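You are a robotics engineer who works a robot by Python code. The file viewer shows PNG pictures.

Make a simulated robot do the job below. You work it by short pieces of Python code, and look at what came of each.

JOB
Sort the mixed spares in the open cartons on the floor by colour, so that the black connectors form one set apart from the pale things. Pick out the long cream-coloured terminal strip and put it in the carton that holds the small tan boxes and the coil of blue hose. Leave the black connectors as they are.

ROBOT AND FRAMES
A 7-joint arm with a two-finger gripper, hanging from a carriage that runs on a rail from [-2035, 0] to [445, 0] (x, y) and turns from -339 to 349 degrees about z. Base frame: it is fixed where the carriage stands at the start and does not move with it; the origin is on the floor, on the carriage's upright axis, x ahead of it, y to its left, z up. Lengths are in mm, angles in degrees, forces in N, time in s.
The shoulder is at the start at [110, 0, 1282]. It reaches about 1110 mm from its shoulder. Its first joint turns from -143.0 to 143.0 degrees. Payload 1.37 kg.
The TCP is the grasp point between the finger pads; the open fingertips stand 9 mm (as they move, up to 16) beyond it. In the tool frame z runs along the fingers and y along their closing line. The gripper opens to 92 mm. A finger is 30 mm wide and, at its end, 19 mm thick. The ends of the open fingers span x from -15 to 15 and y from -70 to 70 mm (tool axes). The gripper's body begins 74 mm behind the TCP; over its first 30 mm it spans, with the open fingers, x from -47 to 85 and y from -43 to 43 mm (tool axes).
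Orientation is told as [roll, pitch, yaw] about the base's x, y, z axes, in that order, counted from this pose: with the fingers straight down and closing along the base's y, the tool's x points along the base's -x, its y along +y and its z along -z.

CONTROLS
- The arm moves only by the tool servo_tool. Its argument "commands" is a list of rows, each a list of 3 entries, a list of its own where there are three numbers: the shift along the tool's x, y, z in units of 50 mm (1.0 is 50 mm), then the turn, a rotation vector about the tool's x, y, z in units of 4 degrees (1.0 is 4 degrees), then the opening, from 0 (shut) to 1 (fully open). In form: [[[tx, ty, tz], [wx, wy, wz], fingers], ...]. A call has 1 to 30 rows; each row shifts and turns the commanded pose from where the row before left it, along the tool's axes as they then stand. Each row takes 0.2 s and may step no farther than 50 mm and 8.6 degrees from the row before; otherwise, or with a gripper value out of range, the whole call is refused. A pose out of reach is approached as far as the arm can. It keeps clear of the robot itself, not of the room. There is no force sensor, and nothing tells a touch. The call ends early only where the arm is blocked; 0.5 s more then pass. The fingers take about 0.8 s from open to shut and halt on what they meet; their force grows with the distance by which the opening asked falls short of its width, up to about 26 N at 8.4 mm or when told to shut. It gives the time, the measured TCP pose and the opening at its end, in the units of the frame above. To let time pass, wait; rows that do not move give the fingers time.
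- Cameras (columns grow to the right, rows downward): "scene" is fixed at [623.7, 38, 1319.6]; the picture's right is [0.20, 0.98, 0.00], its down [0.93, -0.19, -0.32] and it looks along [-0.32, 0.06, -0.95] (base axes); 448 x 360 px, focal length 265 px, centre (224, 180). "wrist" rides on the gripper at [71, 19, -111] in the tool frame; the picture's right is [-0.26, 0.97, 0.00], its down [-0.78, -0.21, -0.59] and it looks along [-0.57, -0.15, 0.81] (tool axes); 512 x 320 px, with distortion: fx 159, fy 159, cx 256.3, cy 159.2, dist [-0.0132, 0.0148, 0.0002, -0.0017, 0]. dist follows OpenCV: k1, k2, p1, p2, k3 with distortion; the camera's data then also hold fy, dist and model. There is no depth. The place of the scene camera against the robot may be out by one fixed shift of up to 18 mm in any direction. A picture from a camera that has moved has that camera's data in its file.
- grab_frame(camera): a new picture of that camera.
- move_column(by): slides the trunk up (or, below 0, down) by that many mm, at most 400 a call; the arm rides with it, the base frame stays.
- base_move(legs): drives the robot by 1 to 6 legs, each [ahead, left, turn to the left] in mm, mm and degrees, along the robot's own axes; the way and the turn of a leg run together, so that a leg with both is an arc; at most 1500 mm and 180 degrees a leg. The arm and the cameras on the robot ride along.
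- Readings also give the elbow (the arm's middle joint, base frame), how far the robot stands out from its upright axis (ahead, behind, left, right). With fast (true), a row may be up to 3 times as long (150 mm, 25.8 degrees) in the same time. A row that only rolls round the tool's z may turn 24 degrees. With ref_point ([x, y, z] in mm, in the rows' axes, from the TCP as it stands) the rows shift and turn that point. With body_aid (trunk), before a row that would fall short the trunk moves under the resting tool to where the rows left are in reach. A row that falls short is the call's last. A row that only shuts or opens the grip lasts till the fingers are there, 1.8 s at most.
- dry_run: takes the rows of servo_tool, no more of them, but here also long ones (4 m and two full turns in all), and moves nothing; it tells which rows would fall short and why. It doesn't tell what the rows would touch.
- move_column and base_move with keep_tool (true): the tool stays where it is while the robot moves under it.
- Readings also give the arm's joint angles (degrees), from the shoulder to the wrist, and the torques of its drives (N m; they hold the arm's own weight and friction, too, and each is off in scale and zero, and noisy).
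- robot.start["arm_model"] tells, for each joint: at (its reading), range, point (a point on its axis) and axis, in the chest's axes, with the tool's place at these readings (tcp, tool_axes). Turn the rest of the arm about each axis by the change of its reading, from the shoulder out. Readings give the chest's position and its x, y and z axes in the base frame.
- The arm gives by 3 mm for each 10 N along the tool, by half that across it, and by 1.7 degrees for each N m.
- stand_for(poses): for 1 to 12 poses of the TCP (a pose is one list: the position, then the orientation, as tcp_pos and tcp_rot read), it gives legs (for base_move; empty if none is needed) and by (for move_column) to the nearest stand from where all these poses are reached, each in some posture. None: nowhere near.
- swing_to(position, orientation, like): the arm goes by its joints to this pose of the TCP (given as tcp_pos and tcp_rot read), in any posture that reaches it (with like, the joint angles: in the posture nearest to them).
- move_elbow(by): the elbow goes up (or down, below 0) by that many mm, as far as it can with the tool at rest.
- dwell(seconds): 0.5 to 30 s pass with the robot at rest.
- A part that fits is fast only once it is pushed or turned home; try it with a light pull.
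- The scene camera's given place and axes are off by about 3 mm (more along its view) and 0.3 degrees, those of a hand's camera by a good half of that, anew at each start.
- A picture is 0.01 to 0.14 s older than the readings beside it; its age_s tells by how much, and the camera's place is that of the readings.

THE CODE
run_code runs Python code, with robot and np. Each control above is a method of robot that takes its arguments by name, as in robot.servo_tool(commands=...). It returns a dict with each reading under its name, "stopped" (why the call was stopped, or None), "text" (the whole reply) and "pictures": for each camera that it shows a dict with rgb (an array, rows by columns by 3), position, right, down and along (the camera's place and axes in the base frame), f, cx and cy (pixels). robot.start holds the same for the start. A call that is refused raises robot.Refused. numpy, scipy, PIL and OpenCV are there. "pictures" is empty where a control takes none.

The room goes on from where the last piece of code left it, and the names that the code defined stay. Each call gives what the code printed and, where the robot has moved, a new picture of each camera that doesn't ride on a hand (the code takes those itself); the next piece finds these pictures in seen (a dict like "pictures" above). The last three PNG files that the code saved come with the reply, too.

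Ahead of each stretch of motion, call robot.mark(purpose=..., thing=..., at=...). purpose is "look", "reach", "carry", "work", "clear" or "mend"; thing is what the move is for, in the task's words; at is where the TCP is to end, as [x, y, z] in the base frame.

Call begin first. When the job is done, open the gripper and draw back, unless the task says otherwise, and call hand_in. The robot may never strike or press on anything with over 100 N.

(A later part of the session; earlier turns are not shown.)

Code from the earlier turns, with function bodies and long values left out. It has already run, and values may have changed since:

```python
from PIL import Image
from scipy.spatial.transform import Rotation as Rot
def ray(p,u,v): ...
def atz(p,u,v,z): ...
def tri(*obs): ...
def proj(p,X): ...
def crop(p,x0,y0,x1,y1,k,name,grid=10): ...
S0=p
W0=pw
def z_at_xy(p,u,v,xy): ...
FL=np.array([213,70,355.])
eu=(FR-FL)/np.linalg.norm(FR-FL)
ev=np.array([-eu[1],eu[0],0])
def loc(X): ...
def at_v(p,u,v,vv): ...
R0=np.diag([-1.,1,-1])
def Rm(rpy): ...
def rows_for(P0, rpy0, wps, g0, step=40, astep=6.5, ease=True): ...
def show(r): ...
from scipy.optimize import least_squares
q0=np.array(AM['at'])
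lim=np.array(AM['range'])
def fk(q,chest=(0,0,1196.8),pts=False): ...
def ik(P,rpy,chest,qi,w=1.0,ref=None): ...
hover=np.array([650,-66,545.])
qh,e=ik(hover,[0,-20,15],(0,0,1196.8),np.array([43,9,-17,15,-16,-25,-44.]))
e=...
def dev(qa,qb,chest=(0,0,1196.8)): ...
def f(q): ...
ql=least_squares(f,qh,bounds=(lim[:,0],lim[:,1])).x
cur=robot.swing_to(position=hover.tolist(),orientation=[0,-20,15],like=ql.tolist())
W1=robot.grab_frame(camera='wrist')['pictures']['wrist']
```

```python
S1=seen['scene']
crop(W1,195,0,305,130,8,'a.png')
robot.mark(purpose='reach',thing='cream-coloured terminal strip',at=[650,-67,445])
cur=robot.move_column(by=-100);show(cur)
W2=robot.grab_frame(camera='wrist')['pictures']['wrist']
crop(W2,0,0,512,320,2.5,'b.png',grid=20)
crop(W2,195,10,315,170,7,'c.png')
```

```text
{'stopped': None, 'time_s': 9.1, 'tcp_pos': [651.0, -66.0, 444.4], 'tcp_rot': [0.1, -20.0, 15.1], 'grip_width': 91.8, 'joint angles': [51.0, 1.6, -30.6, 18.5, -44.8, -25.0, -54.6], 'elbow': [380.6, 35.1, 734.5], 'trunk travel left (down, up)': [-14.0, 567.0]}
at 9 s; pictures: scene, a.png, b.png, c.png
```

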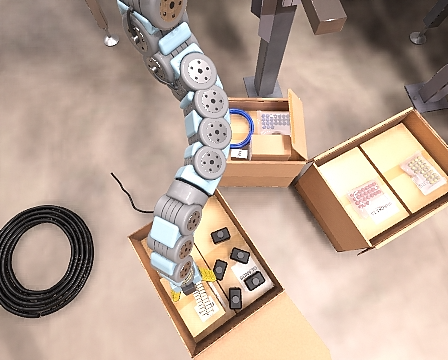

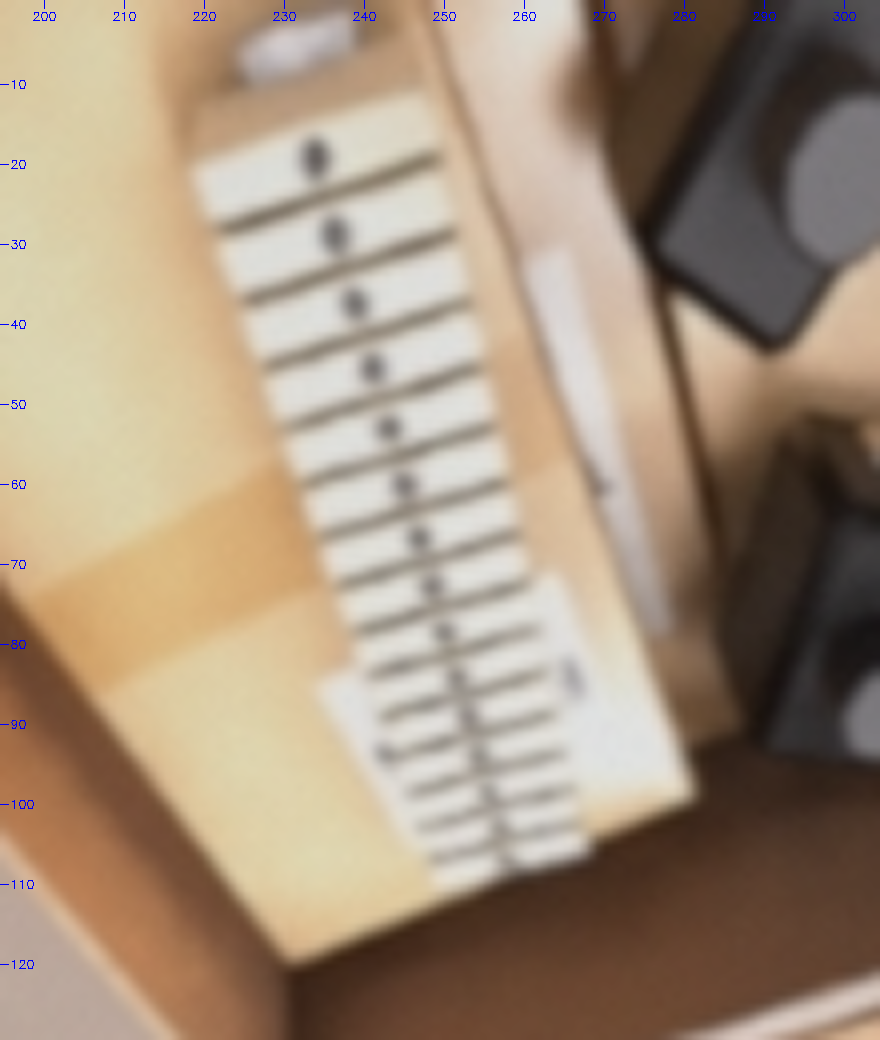

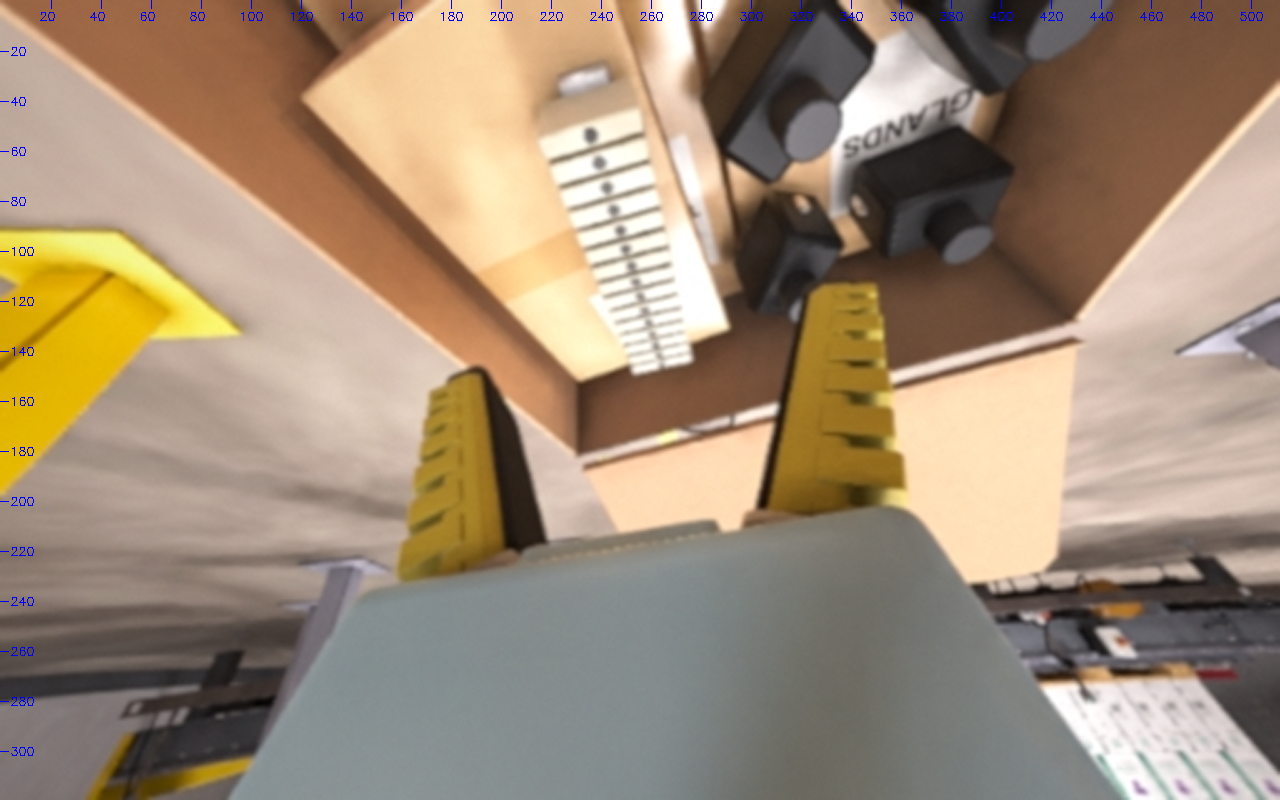

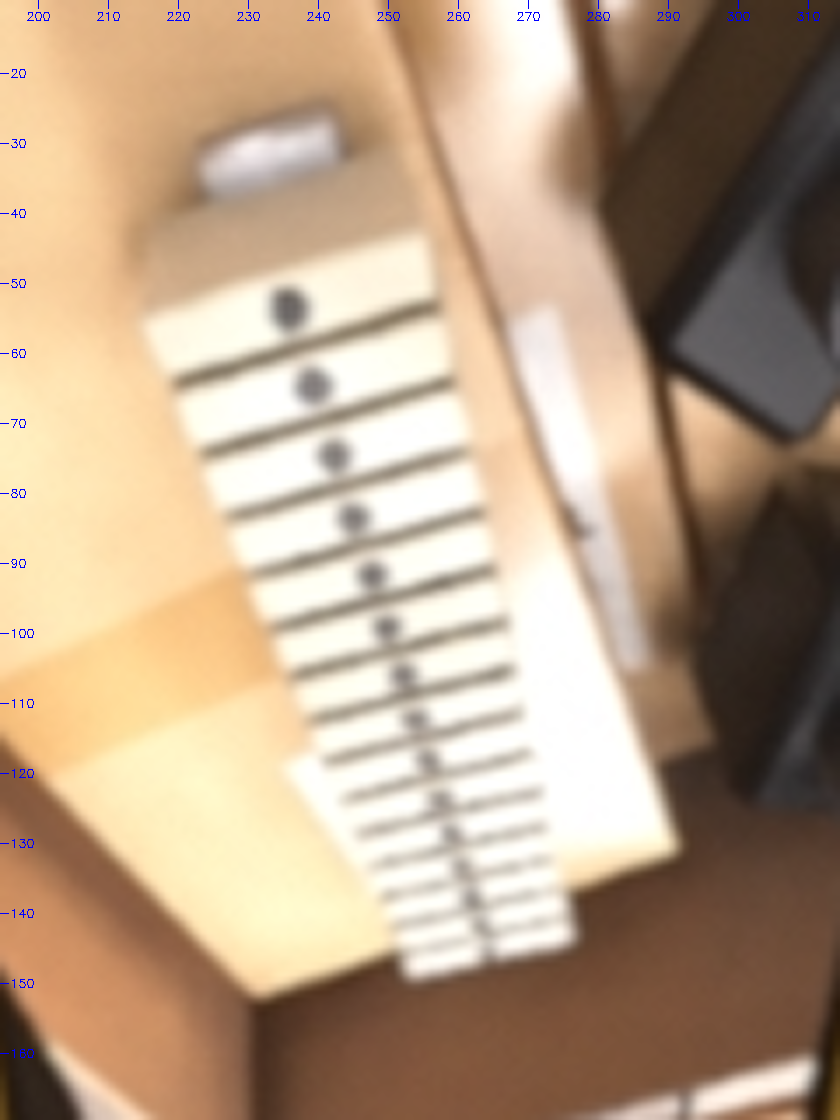

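```python
c={'nl':((218.3,20.3),(214.8,55.3)),'nr':((248,11),(255.5,42.7)),'fl':((249,111),(252.3,149.7)),'fr':((268.5,106),(277,144.3)),'d1':((233.8,19.2),(235.8,53.7)),'d6':((245,60),(249.8,99.2)),'boxfl':((231,120),(231.3,152.3)),'boxfr':((281.7,99),(291.7,131)),'rail_l':((224.5,6),(222.7,31.5))}
T={}
for k,(a,b) in c.items():
    T[k],e=tri((W1,*a),(W2,*b));print(k,T[k],e, proj(S0,T[k]).round(1))
print(tri((W0,104.5,197.5),(W2,121,38.5)), tri((W0,126.5,198),(W2,255.5,42.7)),tri((W0,122,203),(W2,214.8,55.3)))
print(tri((W0,224,209),(W1,392.5,92),(W2,430,127.5)))
for z in (355,360,365):
    q={k:atz(W2,*c[k][1],z) for k in ('nl','nr','fl','fr')}
    cen=np.mean(list(q.values()),0);d=(q['fl']+q['fr']-q['nl']-q['nr'])/2
    print(z,cen.round(1),np.linalg.norm(d).round(1),np.degrees(np.arctan2(d[1],d[0])).round(1),np.linalg.norm(q['nl']-q['nr']).round(1),np.linalg.norm(q['fl']-q['fr']).round(1))
```

```text
nl [610.4 -97.5 365.4] [0.0, 0.0] [[184.  274.4]]
nr [603.5 -59.8 358.6] [0.4, 0.4] [[194.9 270. ]]
fl [754.1 -63.6 363.1] [1.1, 1.1] [[201.1 318.4]]
fr [745.  -23.6 362.2] [0.5, 0.5] [[212.8 312.6]]
d1 [609.3 -78.3 365.7] [0.3, 0.3] [[189.6 272.9]]
d6 [657.8 -66.5 363.9] [0.4, 0.4] [[195.4 287.2]]
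boxfl [ 811.4 -105.6  321.8] [0.3, 0.3] [[192.5 338. ]]
boxfr [760.5  13.6 319.3] [0.4, 0.4] [[224.9 313.3]]
rail_l [606.1 -90.4 321.9] [0.6, 0.6] [[187.6 272.5]]
(array([ 611.9, -195.4,  318.6]), [0.7, 0.7]) (array([600.7, -61.1, 361.8]), [1.8, 1.8]) (array([616. , -98.1, 357.5]), [2.4, 2.4])
(array([720.7, 217.4, 369.1]), [1.0, 0.8, 1.5])
355 [684.5 -61.2 355. ] 153.9 13.7 40.3 43.7
360 [680.4 -61.6 360. ] 149.4 13.7 39.1 42.4
365 [676.3 -62.  365. ] 144.9 13.7 37.9 41.2
at 9 s; pictures: none, as the robot has not moved
```

```python
G=np.array([666.8,-64.3,346.]);gr=[0,-20,13.7]
rowsG=rows_for(cur['tcp_pos'],cur['tcp_rot'],[(G+[-4,-1,45],gr,0.78),(G,gr,0.78)],1.0,step=25)
print(len(rowsG),robot.dry_run(commands=rowsG)['text'])
def W(u,v,z): 
    X=FL+u*eu+v*ev;X[2]=z;return X
pr=[0,-20,78.6]
wps=[(G,gr,.8),(G+[-5,0,90],gr,.8),([560,10,490],[0,-20,30],.8),([330,90,500],[0,-20,65],.8),(W(60,180,490),pr,.8),(W(170,200,400),pr,.8),(W(190,200,350),pr,.8),(W(255,200,345),pr,.8),(W(255,200,318),pr,.8)]
rr=rows_for(cur['tcp_pos'],cur['tcp_rot'],wps,1.0,step=50,astep=8,ease=False)
print(len(rr),robot.dry_run(commands=rr)['text'])
print([np.round(w[0]).tolist() for w in wps])
```

```text
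6 every row is in reach
24 would fall short: row 11, 12, 13, 14, 15, 16, 17, 18 (row 11: joint 3, 4 at its end (1 is at the shoulder); short by 19.0 mm and 3.0 degrees; another posture of the arm reaches the last pose; with body_aid the robot looks for a place from which the rows are in reach)
[[667.0, -64.0, 346.0], [662.0, -64.0, 436.0], [560, 10, 490], [330, 90, 500], [48.0, 164.0, 490.0], [50.0, 276.0, 400.0], [54.0, 296.0, 350.0], [67.0, 359.0, 345.0], [67.0, 359.0, 318.0]]
at 9 s; pictures: scene
```

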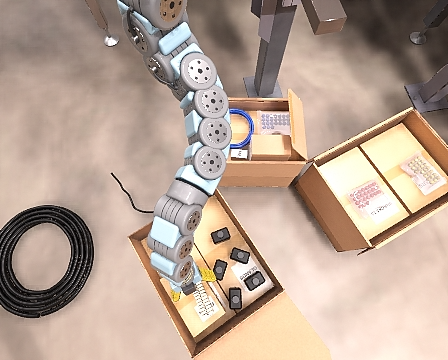

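```python
robot.mark(purpose='reach',thing='cream-coloured terminal strip',at=G.tolist())
cur=robot.servo_tool(commands=rowsG);show(cur)
W3=robot.grab_frame(camera='wrist')['pictures']['wrist']
crop(W3,0,0,512,320,2.5,'a.png',grid=20)
if cur['stopped'] is None and np.linalg.norm(np.array(cur['tcp_pos'])-G)<4:
    cur=robot.servo_tool(commands=[[[0,0,0],[0,0,0],0.0]]);show(cur)
    W4=robot.grab_frame(camera='wrist')['pictures']['wrist']
    crop(W4,0,0,512,320,2.5,'b.png',grid=20)
```

```text
{'stopped': None, 'time_s': 10.9, 'tcp_pos': [665.2, -64.3, 347.5], 'tcp_rot': [0.1, -19.9, 13.6], 'grip_width': 72.0, 'joint angles': [58.5, 5.6, -24.1, 9.0, -36.4, -17.9, -38.5], 'elbow': [389.8, -26.8, 686.1], 'trunk travel left (down, up)': [-14.0, 567.0]}
{'stopped': None, 'time_s': 12.2, 'tcp_pos': [664.7, -64.3, 347.6], 'tcp_rot': [0.2, -19.8, 13.7], 'grip_width': 34.3, 'joint angles': [58.5, 5.6, -24.1, 9.1, -36.3, -18.0, -38.6], 'elbow': [386.7, -26.5, 689.5], 'trunk travel left (down, up)': [-14.0, 567.0]}
at 12 s; pictures: scene, a.png, b.png
```

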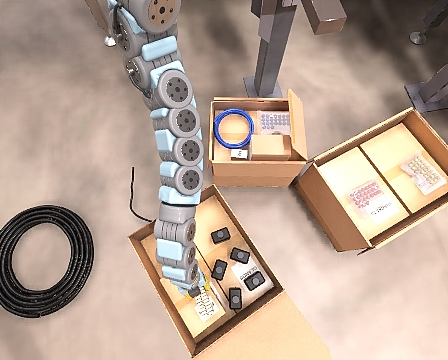

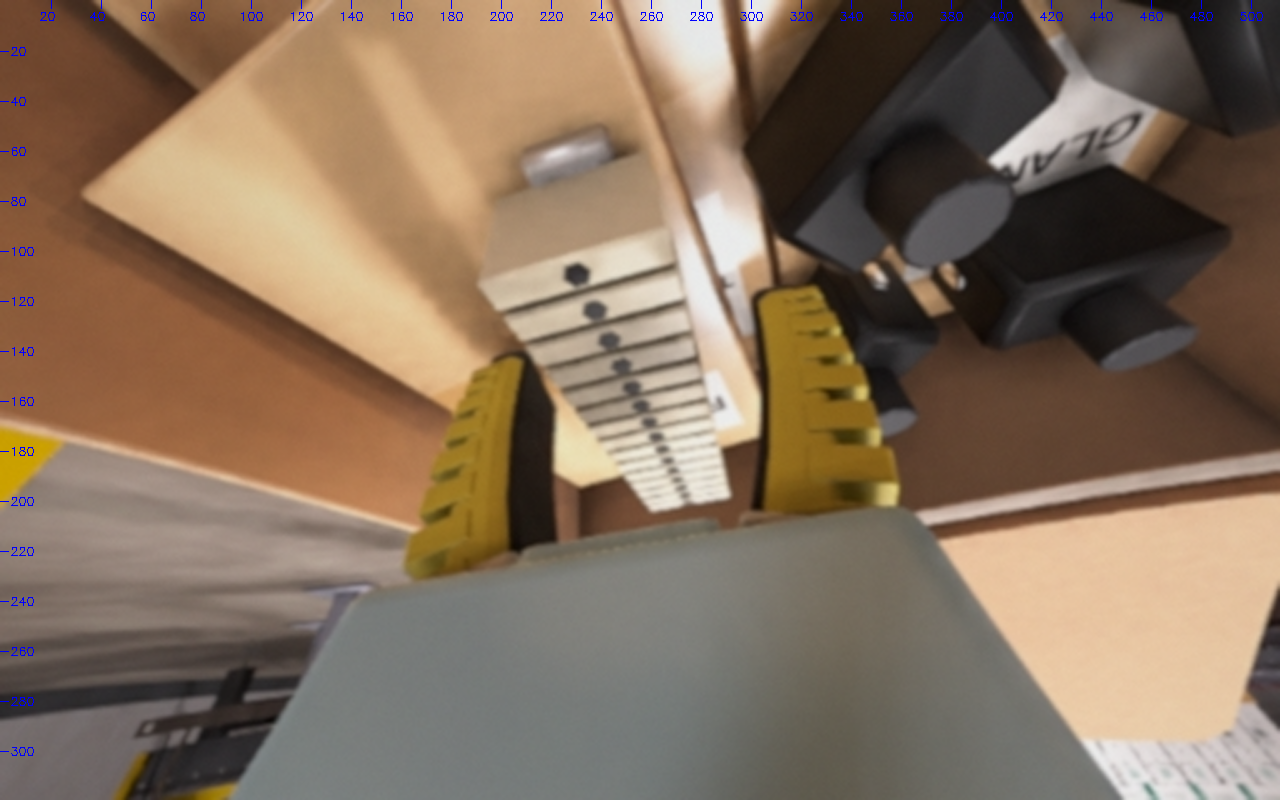

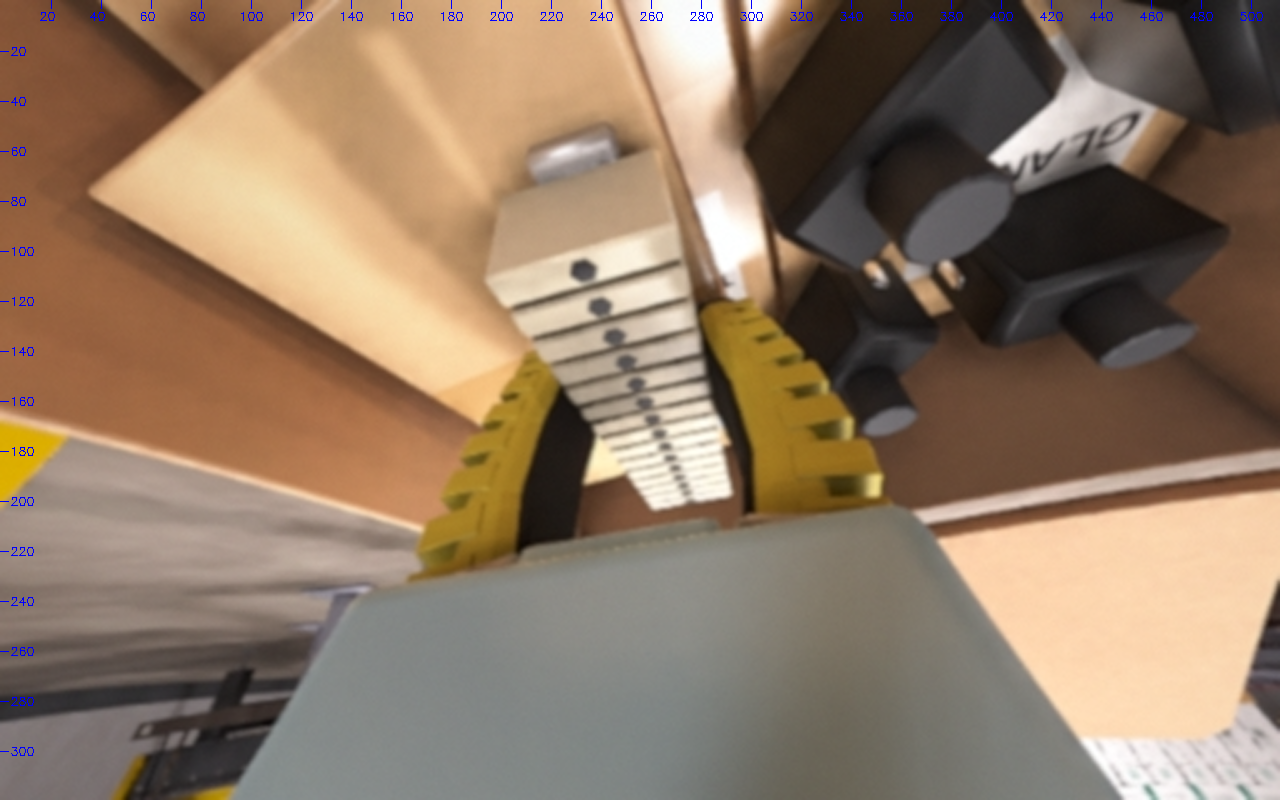

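```python
P0=np.array(cur['tcp_pos'])
for dz in (0,-30):
  for u in (110,150):
    end=W(u,195,P0[2]+dz)
    rr=rows_for(cur['tcp_pos'],cur['tcp_rot'],[(end,pr,0)],0,step=45)
    print(dz,u,len(rr),robot.dry_run(commands=rr)['text'])
end=W(150,195,P0[2])
rr=rows_for(cur['tcp_pos'],cur['tcp_rot'],[(end,pr,0),(W(190,195,P0[2]-60),pr,0),(W(250,195,P0[2]-30),pr,0)],0,step=45)
print(len(rr),robot.dry_run(commands=rr)['text'])
```

```text
0 110 18 every row is in reach
0 150 18 every row is in reach
-30 110 18 every row is in reach
-30 150 18 every row is in reach
21 every row is in reach
at 13 s; pictures: scene
```

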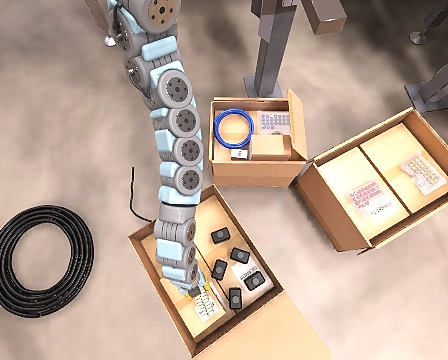

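```python
robot.mark(purpose='carry',thing='cream-coloured terminal strip',at=(P0+[0,0,120]).tolist())
cur=robot.move_column(by=120);show(cur)
W5=robot.grab_frame(camera='wrist')['pictures']['wrist']
crop(W5,0,0,512,320,2.5,'a.png',grid=20)
end=W(135,195,465)
rowsC=rows_for(cur['tcp_pos'],cur['tcp_rot'],[(end,pr,0)],0,step=40)
print(end,len(rowsC),robot.dry_run(commands=rowsC)['text'])
```

```text
{'stopped': None, 'time_s': 14.6, 'tcp_pos': [665.8, -64.7, 465.6], 'tcp_rot': [-0.3, -20.1, 13.7], 'grip_width': 34.3, 'joint angles': [60.7, 5.4, -24.8, 8.5, -38.4, -17.4, -38.3], 'elbow': [390.2, -26.9, 808.8], 'trunk travel left (down, up)': [-134.0, 447.0]}
[ 48.44328144 240.79545186 465.        ] 20 every row is in reach
at 15 s; pictures: scene, a.png
```

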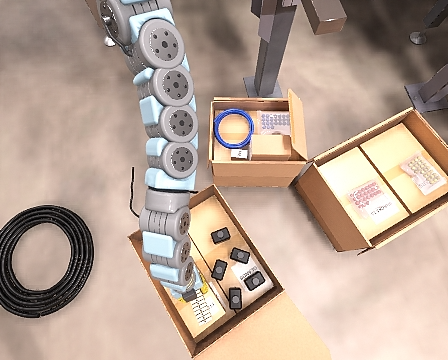

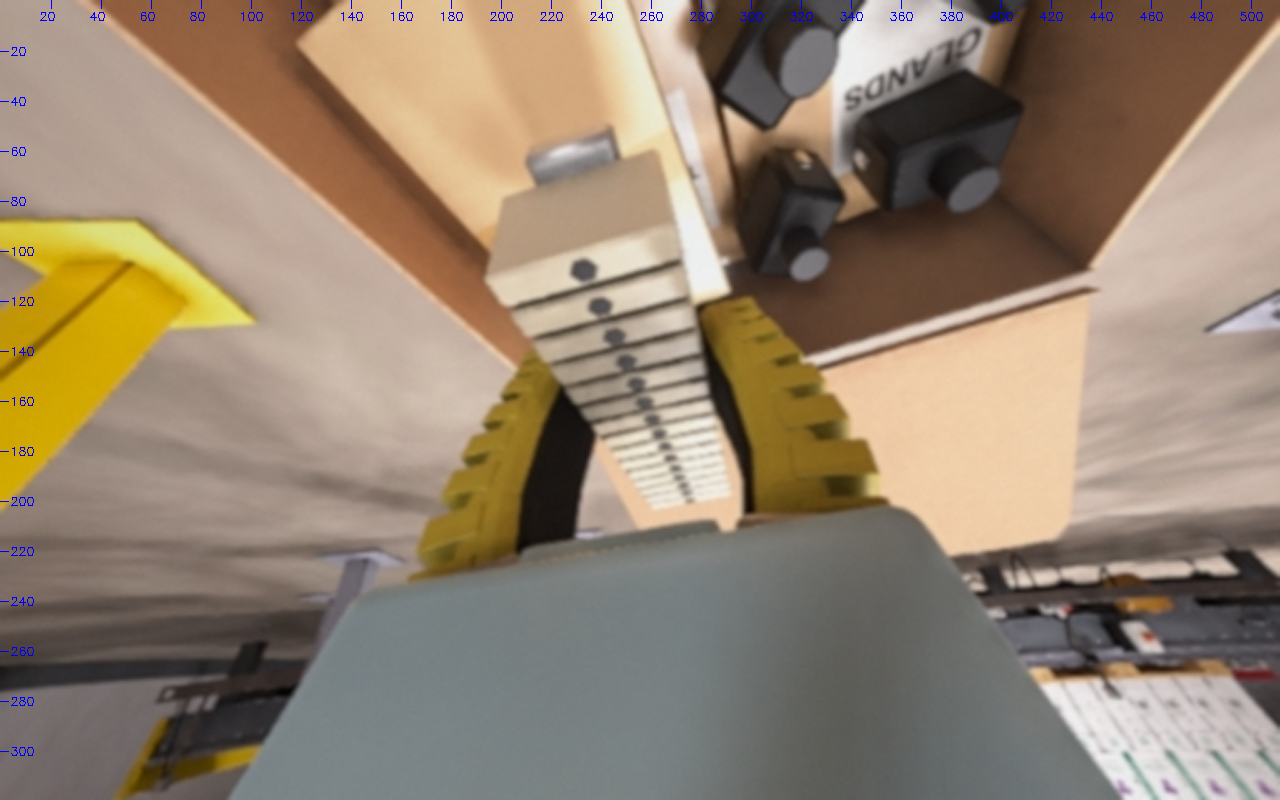

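```python
q=np.array(cur['joint angles']);ch=np.array(cur['chest position']);Ps=np.array(cur['tcp_pos']);els=[]
for t in np.linspace(0,1,15):
    q,e=ik(Ps+(end-Ps)*t,[0,-20,13.7+(78.6-13.7)*t],ch,q,w=3,ref=q.copy());els.append(fk(q,ch,True)[2][3])
els=np.array(els);print(q.round(),els.round()[::2])
if els[:,0].min()>-150:
    robot.mark(purpose='carry',thing='cream-coloured terminal strip',at=end.tolist())
    cur=robot.servo_tool(commands=rowsC);show(cur)
    W6=robot.grab_frame(camera='wrist')['pictures']['wrist']
    crop(W6,0,0,512,320,2.5,'a.png',grid=20)
```

```text
[  21.  -13.   -6.   15.   22.  -10. -126.] [[384. -50. 819.]
 [309.  40. 808.]
 [249. 106. 815.]
 [184. 148. 825.]
 [113. 170. 843.]
 [ 45. 175. 869.]
 [-10. 167. 895.]
 [-47. 155. 915.]]
{'stopped': None, 'time_s': 19.5, 'tcp_pos': [48.5, 240.6, 469.8], 'tcp_rot': [0.1, -20.1, 78.6], 'grip_width': 34.3, 'joint angles': [-58.2, -15.1, -36.6, 27.4, -35.6, -13.5, -59.3], 'elbow': [-105.6, 55.1, 856.7], 'trunk travel left (down, up)': [-134.0, 447.0]}
at 20 s; pictures: scene, a.png
```

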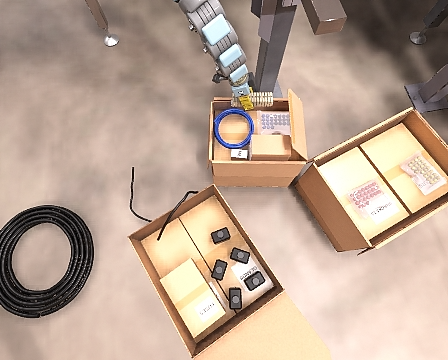

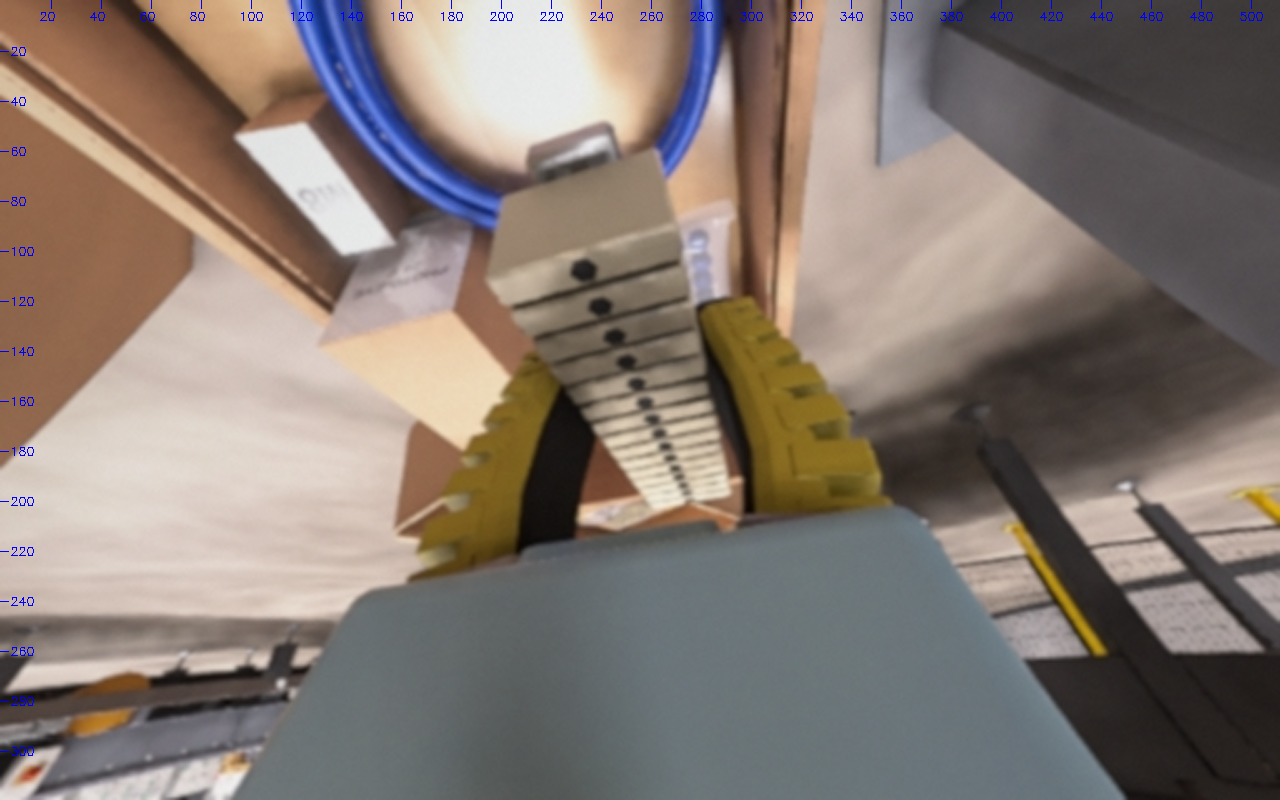

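```python
S6=seen['scene']
def cr(p,x0,y0,x1,y1,k):
    crop(p,x0,y0,x1,y1,k,'/tmp/t.png');return np.array(Image.open('/tmp/t.png'))
Image.fromarray(np.hstack([cr(S0,100,155,220,260,7),cr(S6,100,155,220,260,7)])).save('a.png')
crop(W0,0,30,130,180,7,'b.png')
crop(S6,195,60,320,190,8,'c.png')
```

```text
at 20 s; pictures: a.png, b.png, c.png
```

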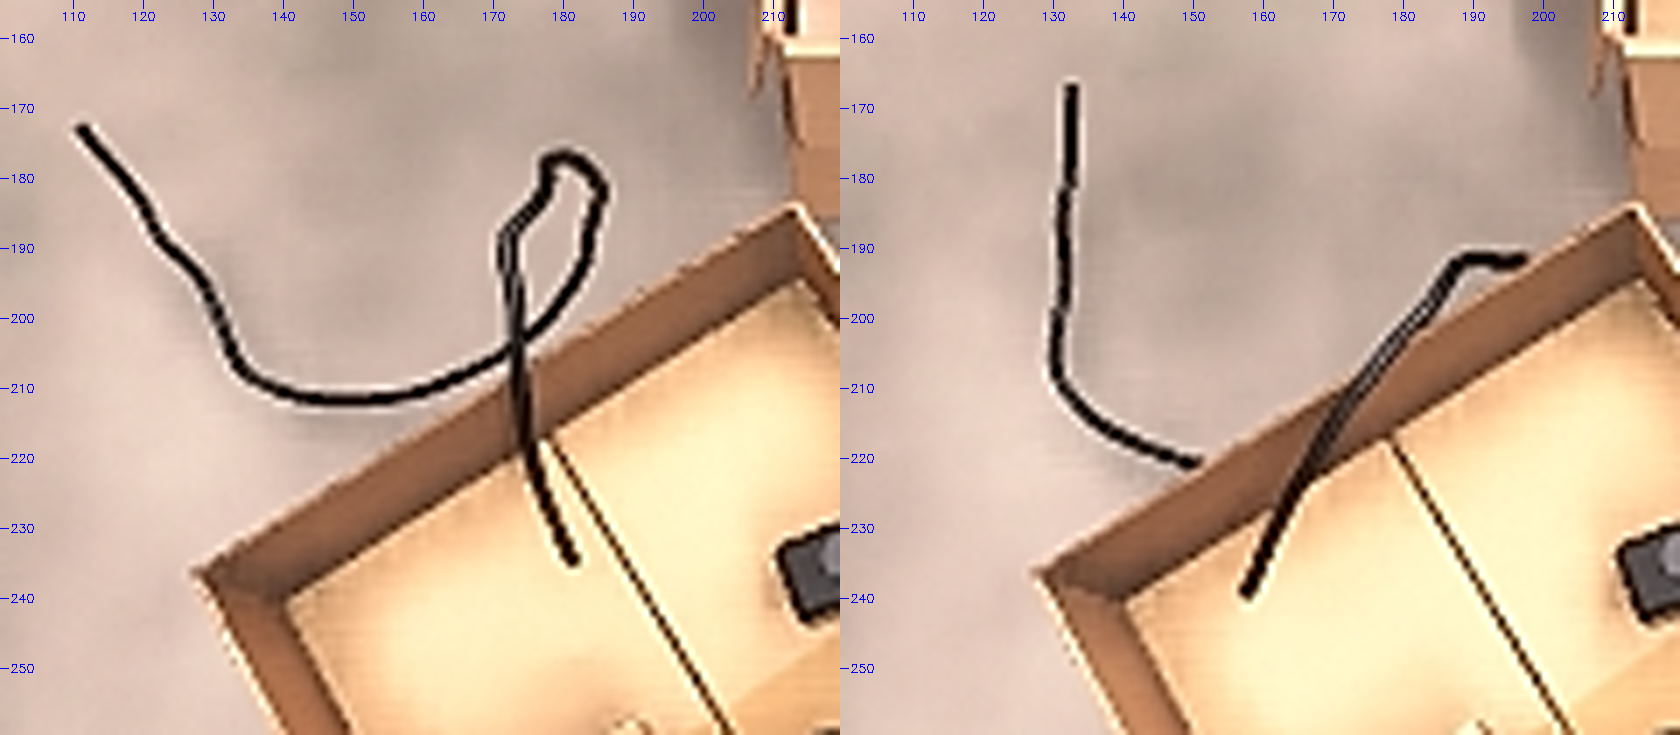

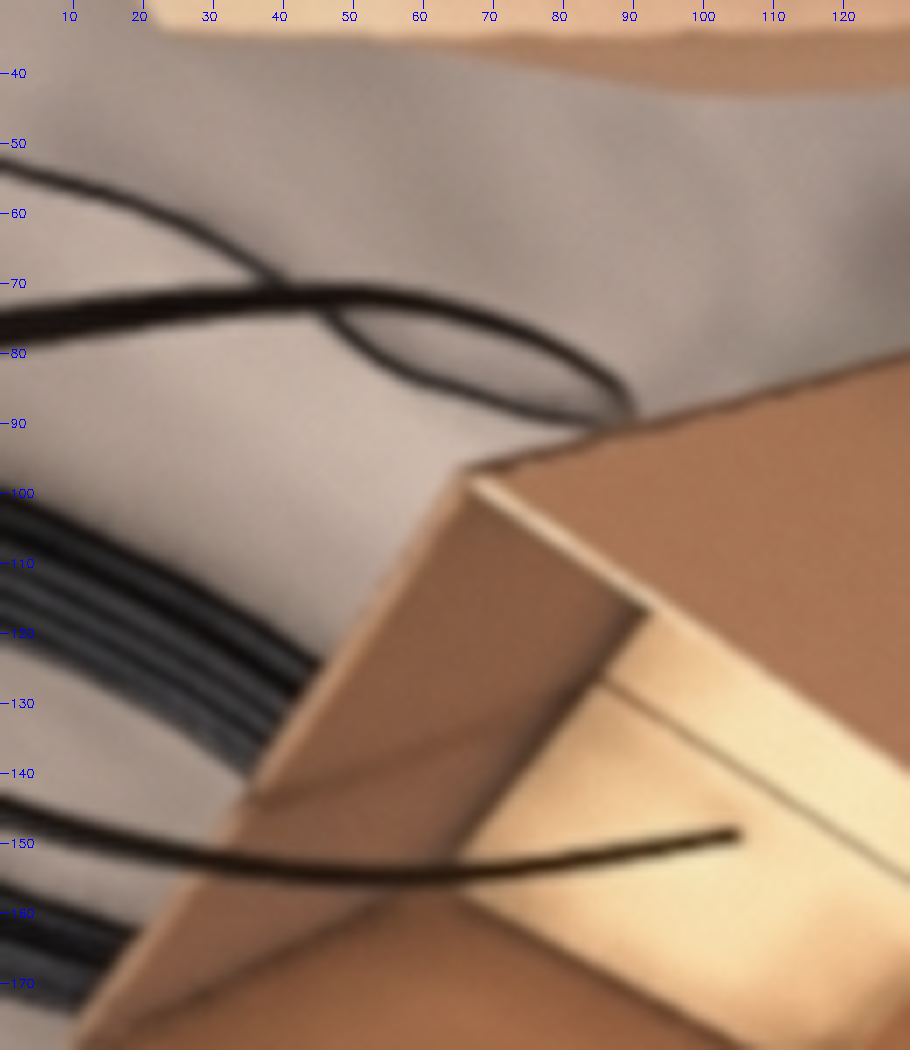

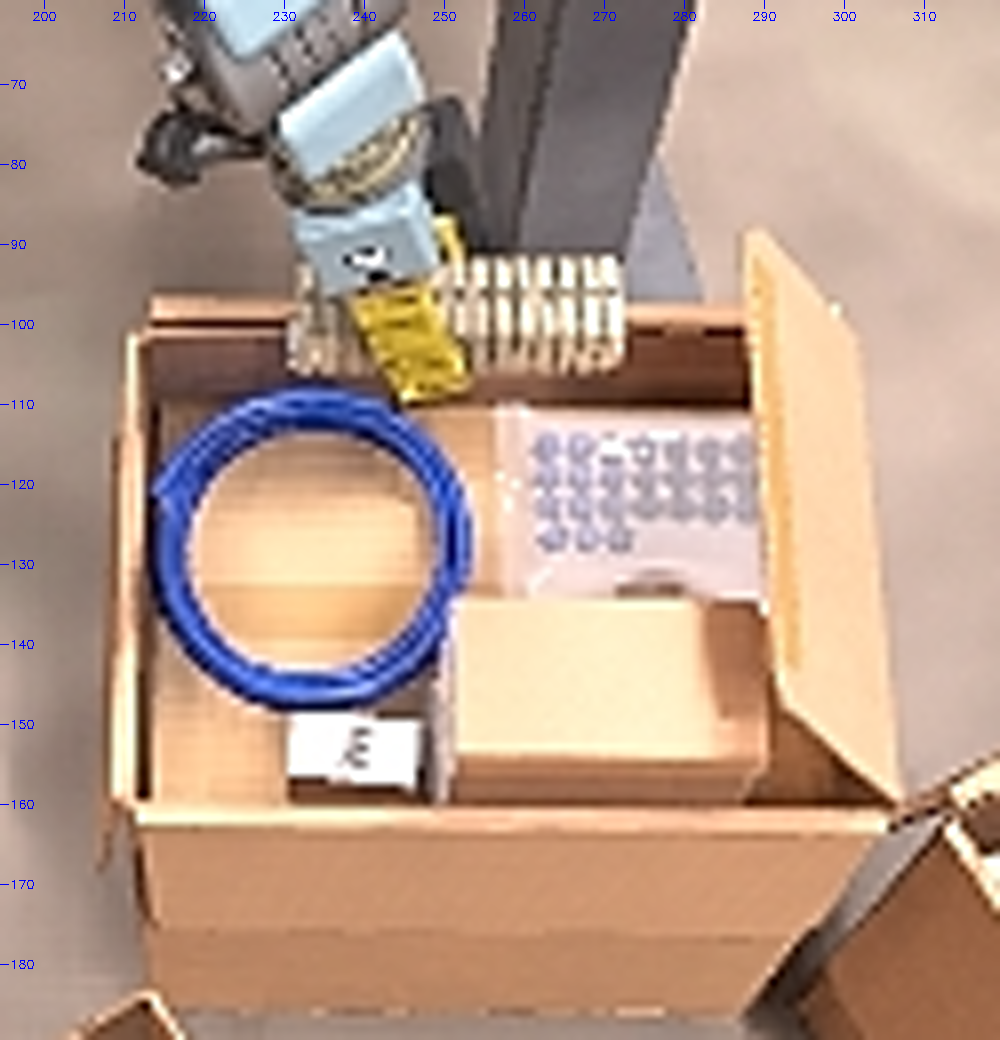

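```python
crop(W6,80,0,340,200,5,'a.png')
for nm,a,b in [('tan FL top',(251.5,154),(128,137.5)),('tan BL top',(251.5,134.5),(181.5,123.5)),('white FL',(230.5,156.5),(94,53)),('white BL',(231,148.7),(122,48.5)),('white BR',(247,149.5),(158,98)),('white FR',(246.5,158),(136,102)),('bag BL',(257,110),(292,80)),('washer',(262.7,115.5),(279,96))]:
    X,e=tri((S0,*a),(W6,*b));print(nm,loc(X),e)
print(loc(W6['position']))
# strip in scene picture vs expected
Pt=np.array(cur['tcp_pos']);print(loc(Pt))
print(proj(S6,[Pt+eu*(14+74)+ev*s*19+[0,0,14.5] for s in(-1,1)]),proj(S6,[Pt+eu*(14+74)-ev*19+[0,0,-22]]))
```

```text
tan FL top [153.  14. 384.] [2.8, 2.8]
tan BL top [154.  97. 385.] [3.8, 3.8]
white FL [ 73.  29. 326.] [2.6, 2.6]
white BL [ 76.  64. 328.] [1.9, 1.9]
white BR [140.  57. 331.] [3.5, 3.5]
white FR [137.  21. 328.] [3.4, 3.4]
bag BL [192. 260. 302.] [5.7, 5.7]
washer [217. 235. 299.] [5.0, 5.0]
[ 30. 212. 549.]
[135. 195. 470.]
[[271.11378333 102.83776059]
 [270.54361296  94.16009447]] [[269.50736143 108.54324944]]
at 20 s; pictures: a.png
```

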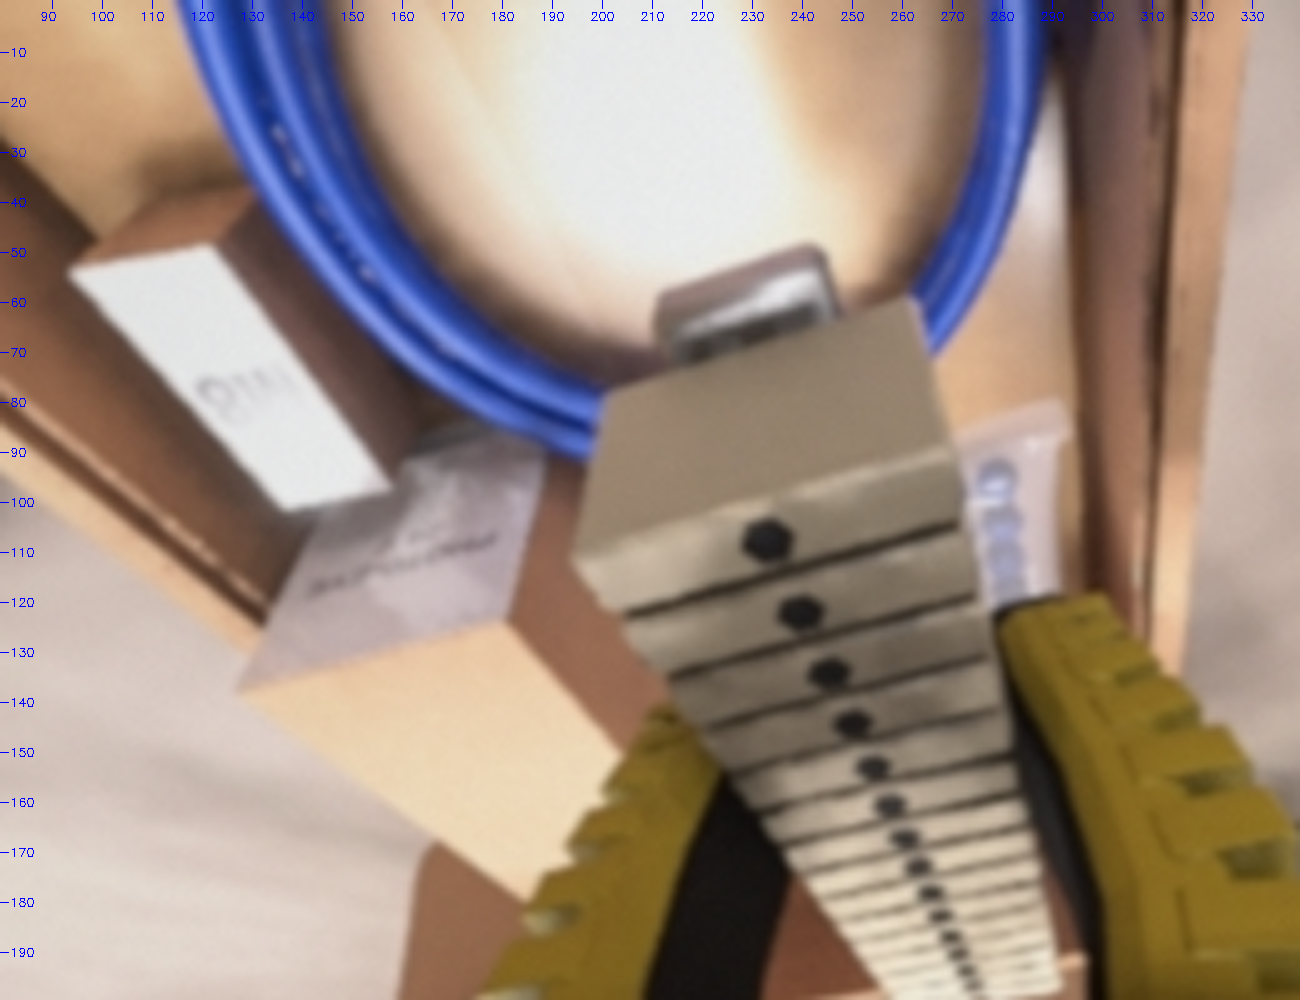

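```python
obs=[((213.5,183.7),[(W0,67.3,97.5)]),((127.5,236.5),[(W0,10.7,178.7)]),((284.3,289),[(W0,224,209),(W1,392.5,92),(W2,430,127.5)]),
((190,256.8),[(W0,122,180.5)]),((160,278.5),[(W0,104.5,197.5),(W2,121,38.5),(W3,33,77)]),((181.3,235),[(W0,105.3,149)]),
((194,337),[(W1,231,120),(W2,231.3,152.3)]),((225.5,312),[(W1,281.7,99),(W2,291.7,131)]),
((184.5,274),[(W1,218.3,20.3),(W2,214.8,55.3),(W3,191.5,113)]),((192,357.5),[(W1,231.5,146),(W2,231,182)]),
((218.6,269.5),[(W1,300.5,22),(W2,324.5,51),(W3,382,88)]),((235,299.3),[(W1,306,89),(W3,354,167)]),((255.3,281),[(W1,354,65),(W2,386.5,97),(W3,459,138)]),
((251.5,154),[(W6,127,138)]),((251.5,134.5),[(W6,181.5,124)]),((230.5,156.5),[(W6,93.5,53.5)]),((231,148.7),[(W6,122,48.5)]),((247,149.5),[(W6,158,98)]),((246.5,158),[(W6,136,102)]),((262.7,115.5),[(W6,279,96)]),((305.5,160.5),[(W0,247,15)])]
known=[((272.3,91.5),Pt+eu*88+ev*19+[0,0,14.5]),((272.5,100),Pt+eu*88-ev*19+[0,0,14.5])]
def adj(p,x):
    R=Rot.from_rotvec(np.radians(x[3:6])).as_matrix();q=dict(p)
    q['position']=np.array(p['position'])+x[:3]
    for k in('right','down','along'):q[k]=R@np.array(p[k])
    return q
X0=np.array([tri((S0,*a),*b)[0] for a,b in obs])
def f(x):
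    S=adj(S0,x);X=x[6:].reshape(-1,3);r=[x[:3]/10,x[3:6]/.3]
    for (a,b),Xi in zip(obs,X):
        r.append((proj(S,Xi)[0]-a)/.5)
        for p_,u,v in b:r.append((proj(p_,Xi)[0]-[u,v])/.8)
    for a,Xi in known:r.append((proj(S,Xi)[0]-a)/.6)
    return np.concatenate(r)
r=least_squares(f,np.r_[np.zeros(6),X0.ravel()],loss='soft_l1');xs=r.x[:6];print(xs.round(2),np.sqrt(np.mean(r.fun**2)))
for (a,b),Xi in zip(obs,r.x[6:].reshape(-1,3)):print(a,Xi.round(),loc(Xi))
SA=adj(S0,xs)
for z in (295,302,310):
    print(z,'washer',loc(atz(SA,262.7,115.5,z)),loc(atz(W6,279,96,z)),'bagBL',loc(atz(SA,257,110,z)),loc(atz(W6,292,80,z)),'floor edge',loc(atz(SA,256,110.3,z)),loc(atz(W6,295,80,z)),'coil R',loc(atz(SA,253.5,127,z)))
for z in (350,360):
    print(z,'back rim',loc(atz(SA,250,101,z)),loc(atz(W6,309.5,60,z)),'FR',loc(atz(SA,305.5,160.5,z)))
print('flap',loc(at_v(SA,292,146.5,-5)),loc(at_v(SA,288,88,262)))
```

```text
[-1.65  0.34 -8.43 -0.24 -0.21  0.05] 0.4726799876307987
(213.5, 183.7) [316.  55. 367.] [   6. -104.  367.]
(127.5, 236.5) [ 449. -277.  365.] [-293. -299.  365.]
(284.3, 289) [721. 218. 368.] [ 245. -469.  368.]
(190, 256.8) [558. -77. 319.] [ -76. -367.  319.]
(160, 278.5) [ 612. -192.  322.] [-178. -442.  322.]
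(181.3, 235) [ 466. -104.  261.] [-121. -282.  261.]
(194, 337) [ 810. -105.  323.] [ -54. -620.  323.]
(225.5, 312) [758.  13. 322.] [  51. -545.  322.]
(184.5, 274) [612. -97. 362.] [ -86. -424.  362.]
(192, 357.5) [ 855. -111.  368.] [ -51. -665.  368.]
(218.6, 269.5) [619.  17. 341.] [  28. -408.  341.]
(235, 299.3) [724.  54. 339.] [  85. -504.  339.]
(255.3, 281) [680. 133. 341.] [ 153. -445.  341.]
(251.5, 154) [234. 220. 382.] [151.   9. 382.]
(251.5, 134.5) [152. 239. 381.] [154.  93. 381.]
(230.5, 156.5) [203. 145. 322.] [ 72.  25. 322.]
(231, 148.7) [170. 156. 322.] [ 75.  59. 322.]
(247, 149.5) [188. 216. 326.] [139.  54. 326.]
(246.5, 158) [223. 207. 324.] [136.  17. 324.]
(262.7, 115.5) [ 28. 327. 295.] [215. 232. 295.]
(305.5, 160.5) [287. 429. 343.] [367.  -2. 343.]
295 washer [215. 232. 295.] [215. 232. 295.] bagBL [191. 260. 295.] [191. 258. 295.] floor edge [186. 259. 295.] [193. 263. 295.] coil R [173. 175. 295.]
302 washer [214. 228. 302.] [210. 232. 302.] bagBL [190. 256. 302.] [187. 256. 302.] floor edge [186. 254. 302.] [188. 261. 302.] coil R [172. 171. 302.]
310 washer [213. 223. 310.] [204. 231. 310.] bagBL [189. 250. 310.] [182. 255. 310.] floor edge [184. 249. 310.] [183. 260. 310.] coil R [171. 166. 310.]
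350 back rim [155. 268. 350.] [137. 270. 350.] FR [364.  -5. 350.]
360 back rim [154. 261. 360.] [132. 267. 360.] FR [361.  -9. 360.]
flap [281.  -5. 476.] [295. 262. 443.]
at 20 s; pictures: none, as the robot has not moved
```

```python
robot.mark(purpose='carry',thing='cream-coloured terminal strip',at=(Pt+[0,0,-90]).tolist())
cur=robot.move_column(by=-90);show(cur);print(loc(np.array(cur['tcp_pos'])))
W7=robot.grab_frame(camera='wrist')['pictures']['wrist']
crop(W7,0,0,512,320,2.5,'a.png',grid=20)
S7=robot.grab_frame(camera='scene')['pictures']['scene']
crop(S7,195,60,320,190,8,'c.png')
wpsP=[(W(195,195,367),pr,0),(W(240,195,353),pr,0),(W(252,195,340),pr,0),(W(253,195,326),pr,0)]
rowsP=rows_for(cur['tcp_pos'],cur['tcp_rot'],wpsP,0,step=18)
print(len(rowsP),robot.dry_run(commands=rowsP)['text'])
```

```text
{'stopped': None, 'time_s': 21.0, 'tcp_pos': [48.8, 240.6, 378.7], 'tcp_rot': [0.1, -20.1, 78.5], 'grip_width': 34.3, 'joint angles': [-56.1, -15.1, -35.4, 27.2, -34.2, -13.6, -59.7], 'elbow': [-107.9, 57.3, 766.2], 'trunk travel left (down, up)': [-44.0, 537.0]}
[135. 195. 379.]
10 every row is in reach
at 21 s; pictures: scene, a.png, c.png
```

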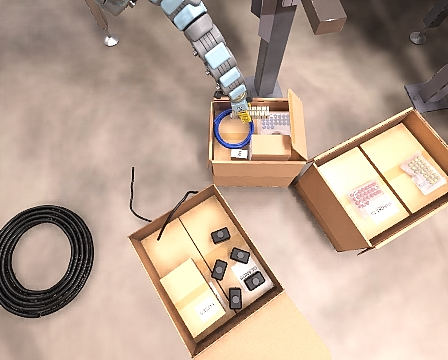

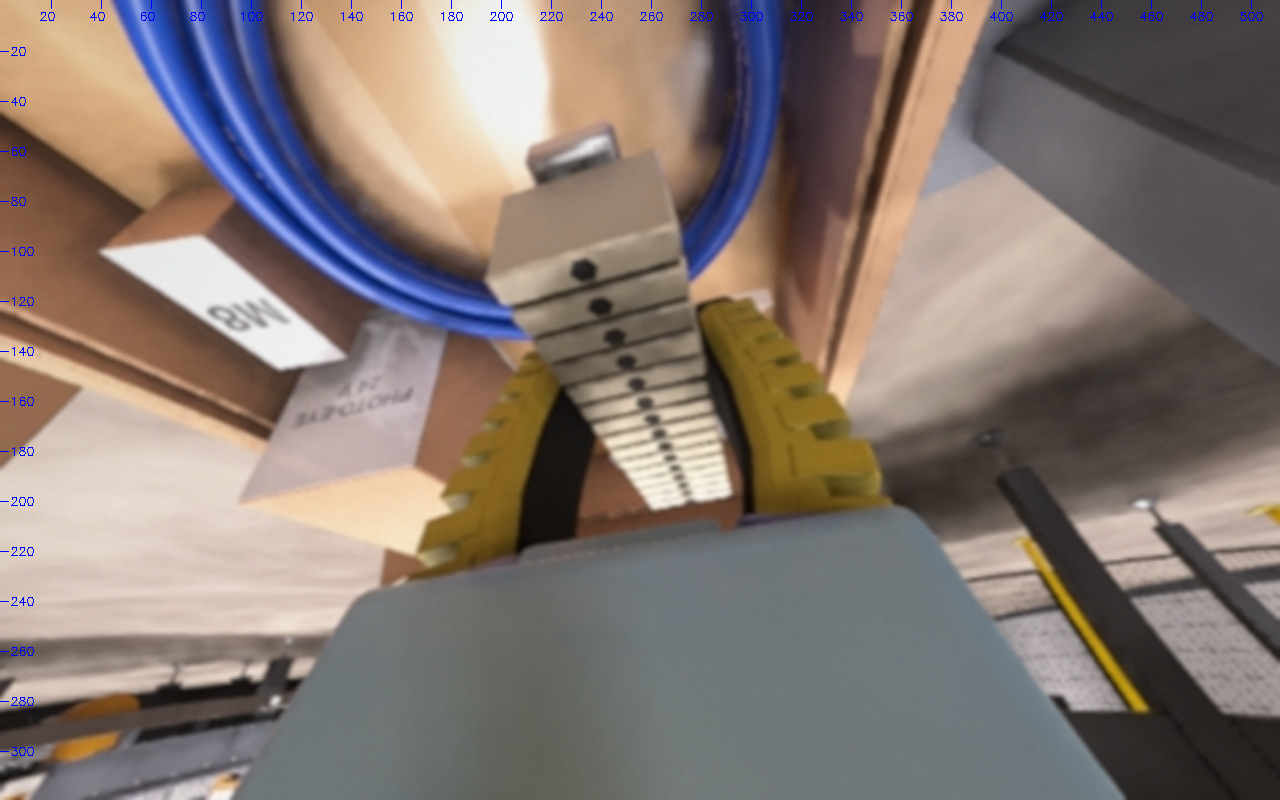

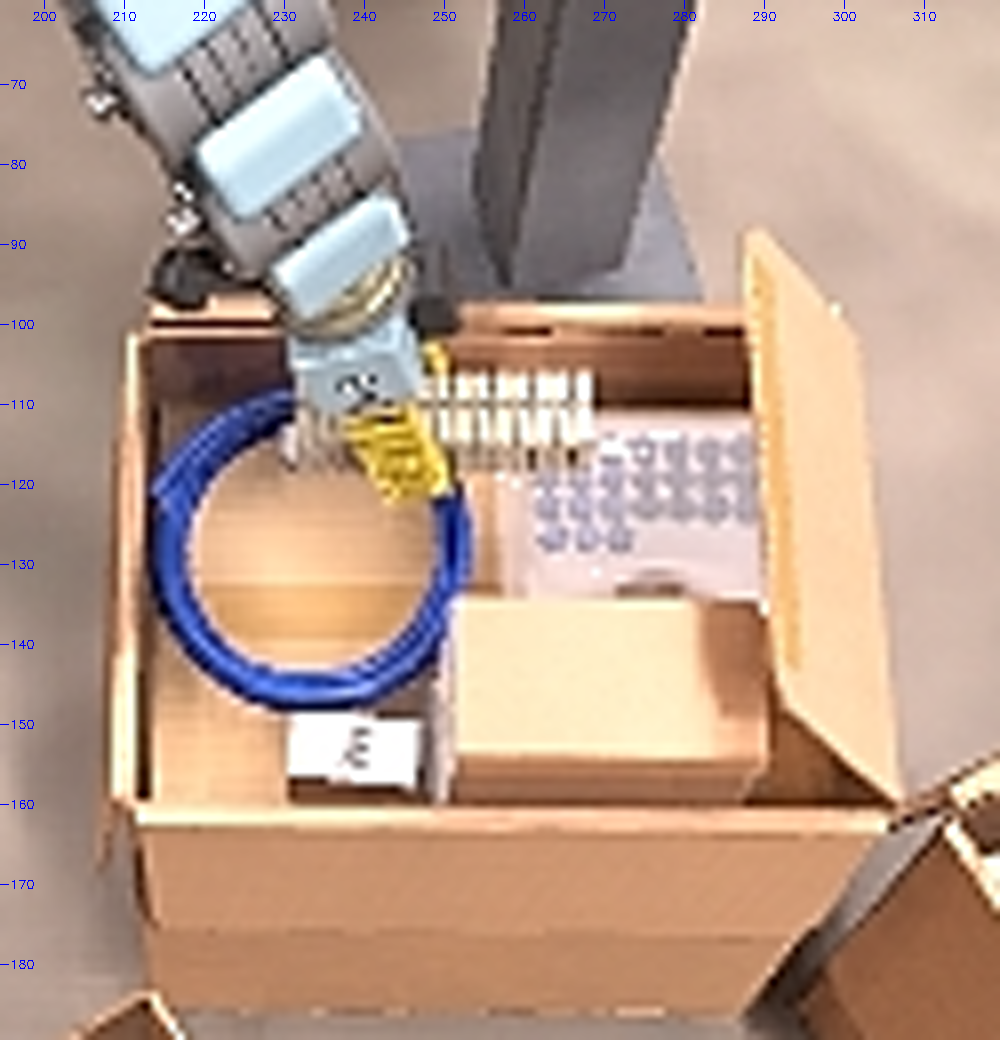

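```python
for nm,a,b in [('white FL',(93.5,53.5),(39.5,100)),('white BL',(122,48.5),(81,94)),('tan BL top',(181.5,124),(165.5,185.5)),('bag BL',(292,80),(307,115.5)),('white bottom BL',(128,37),(88,75))]:
    X,e=tri((W6,*a),(W7,*b));print(nm,loc(X),e)
# coil outer silhouette fit
ptsW6=[(115,0),(130,38),(158,71),(180,85),(198,91),(266,70),(282,38),(289,0)]
ptsW7=[(44.5,0),(62,45),(88,81),(120,109),(150,124),(185,134),(208,135),(277,111),(298,83),(310,45),(312,15)]
ptsS=[(253.5,127),(233,107.7),(233,148.3),(213.3,128)]
def f(x):
    r=[]
    for p_,pp in((W6,ptsW6),(W7,ptsW7),(SA,ptsS)):
        for u,v in pp:r.append(np.linalg.norm(atz(p_,u,v,x[2])[:2]-x[:2])-x[3])
    return r
r=least_squares(f,[60,190,305,86]);print(loc(r.x[:3]),r.x[3],np.round(r.fun,1))
```

```text
white FL [ 71.  24. 321.] [0.3, 0.3]
white BL [ 76.  58. 320.] [0.1, 0.1]
tan BL top [154.  92. 380.] [0.2, 0.2]
bag BL [191. 259. 295.] [0.9, 0.9]
white bottom BL [ 70.  64. 303.] [1.1, 1.1]
[ 83. 163. 314.] 91.03719164393434 [-3.6  1.2  1.8 -0.5 -3.3 -2.9 -1.1  2.7 -6.7 -0.5  4.2  6.5  3.2 -1.2
 -5.2 -1.   1.   2.   2.2 -4.1  5.   7.5 -7.2]
at 21 s; pictures: none, as the robot has not moved
```

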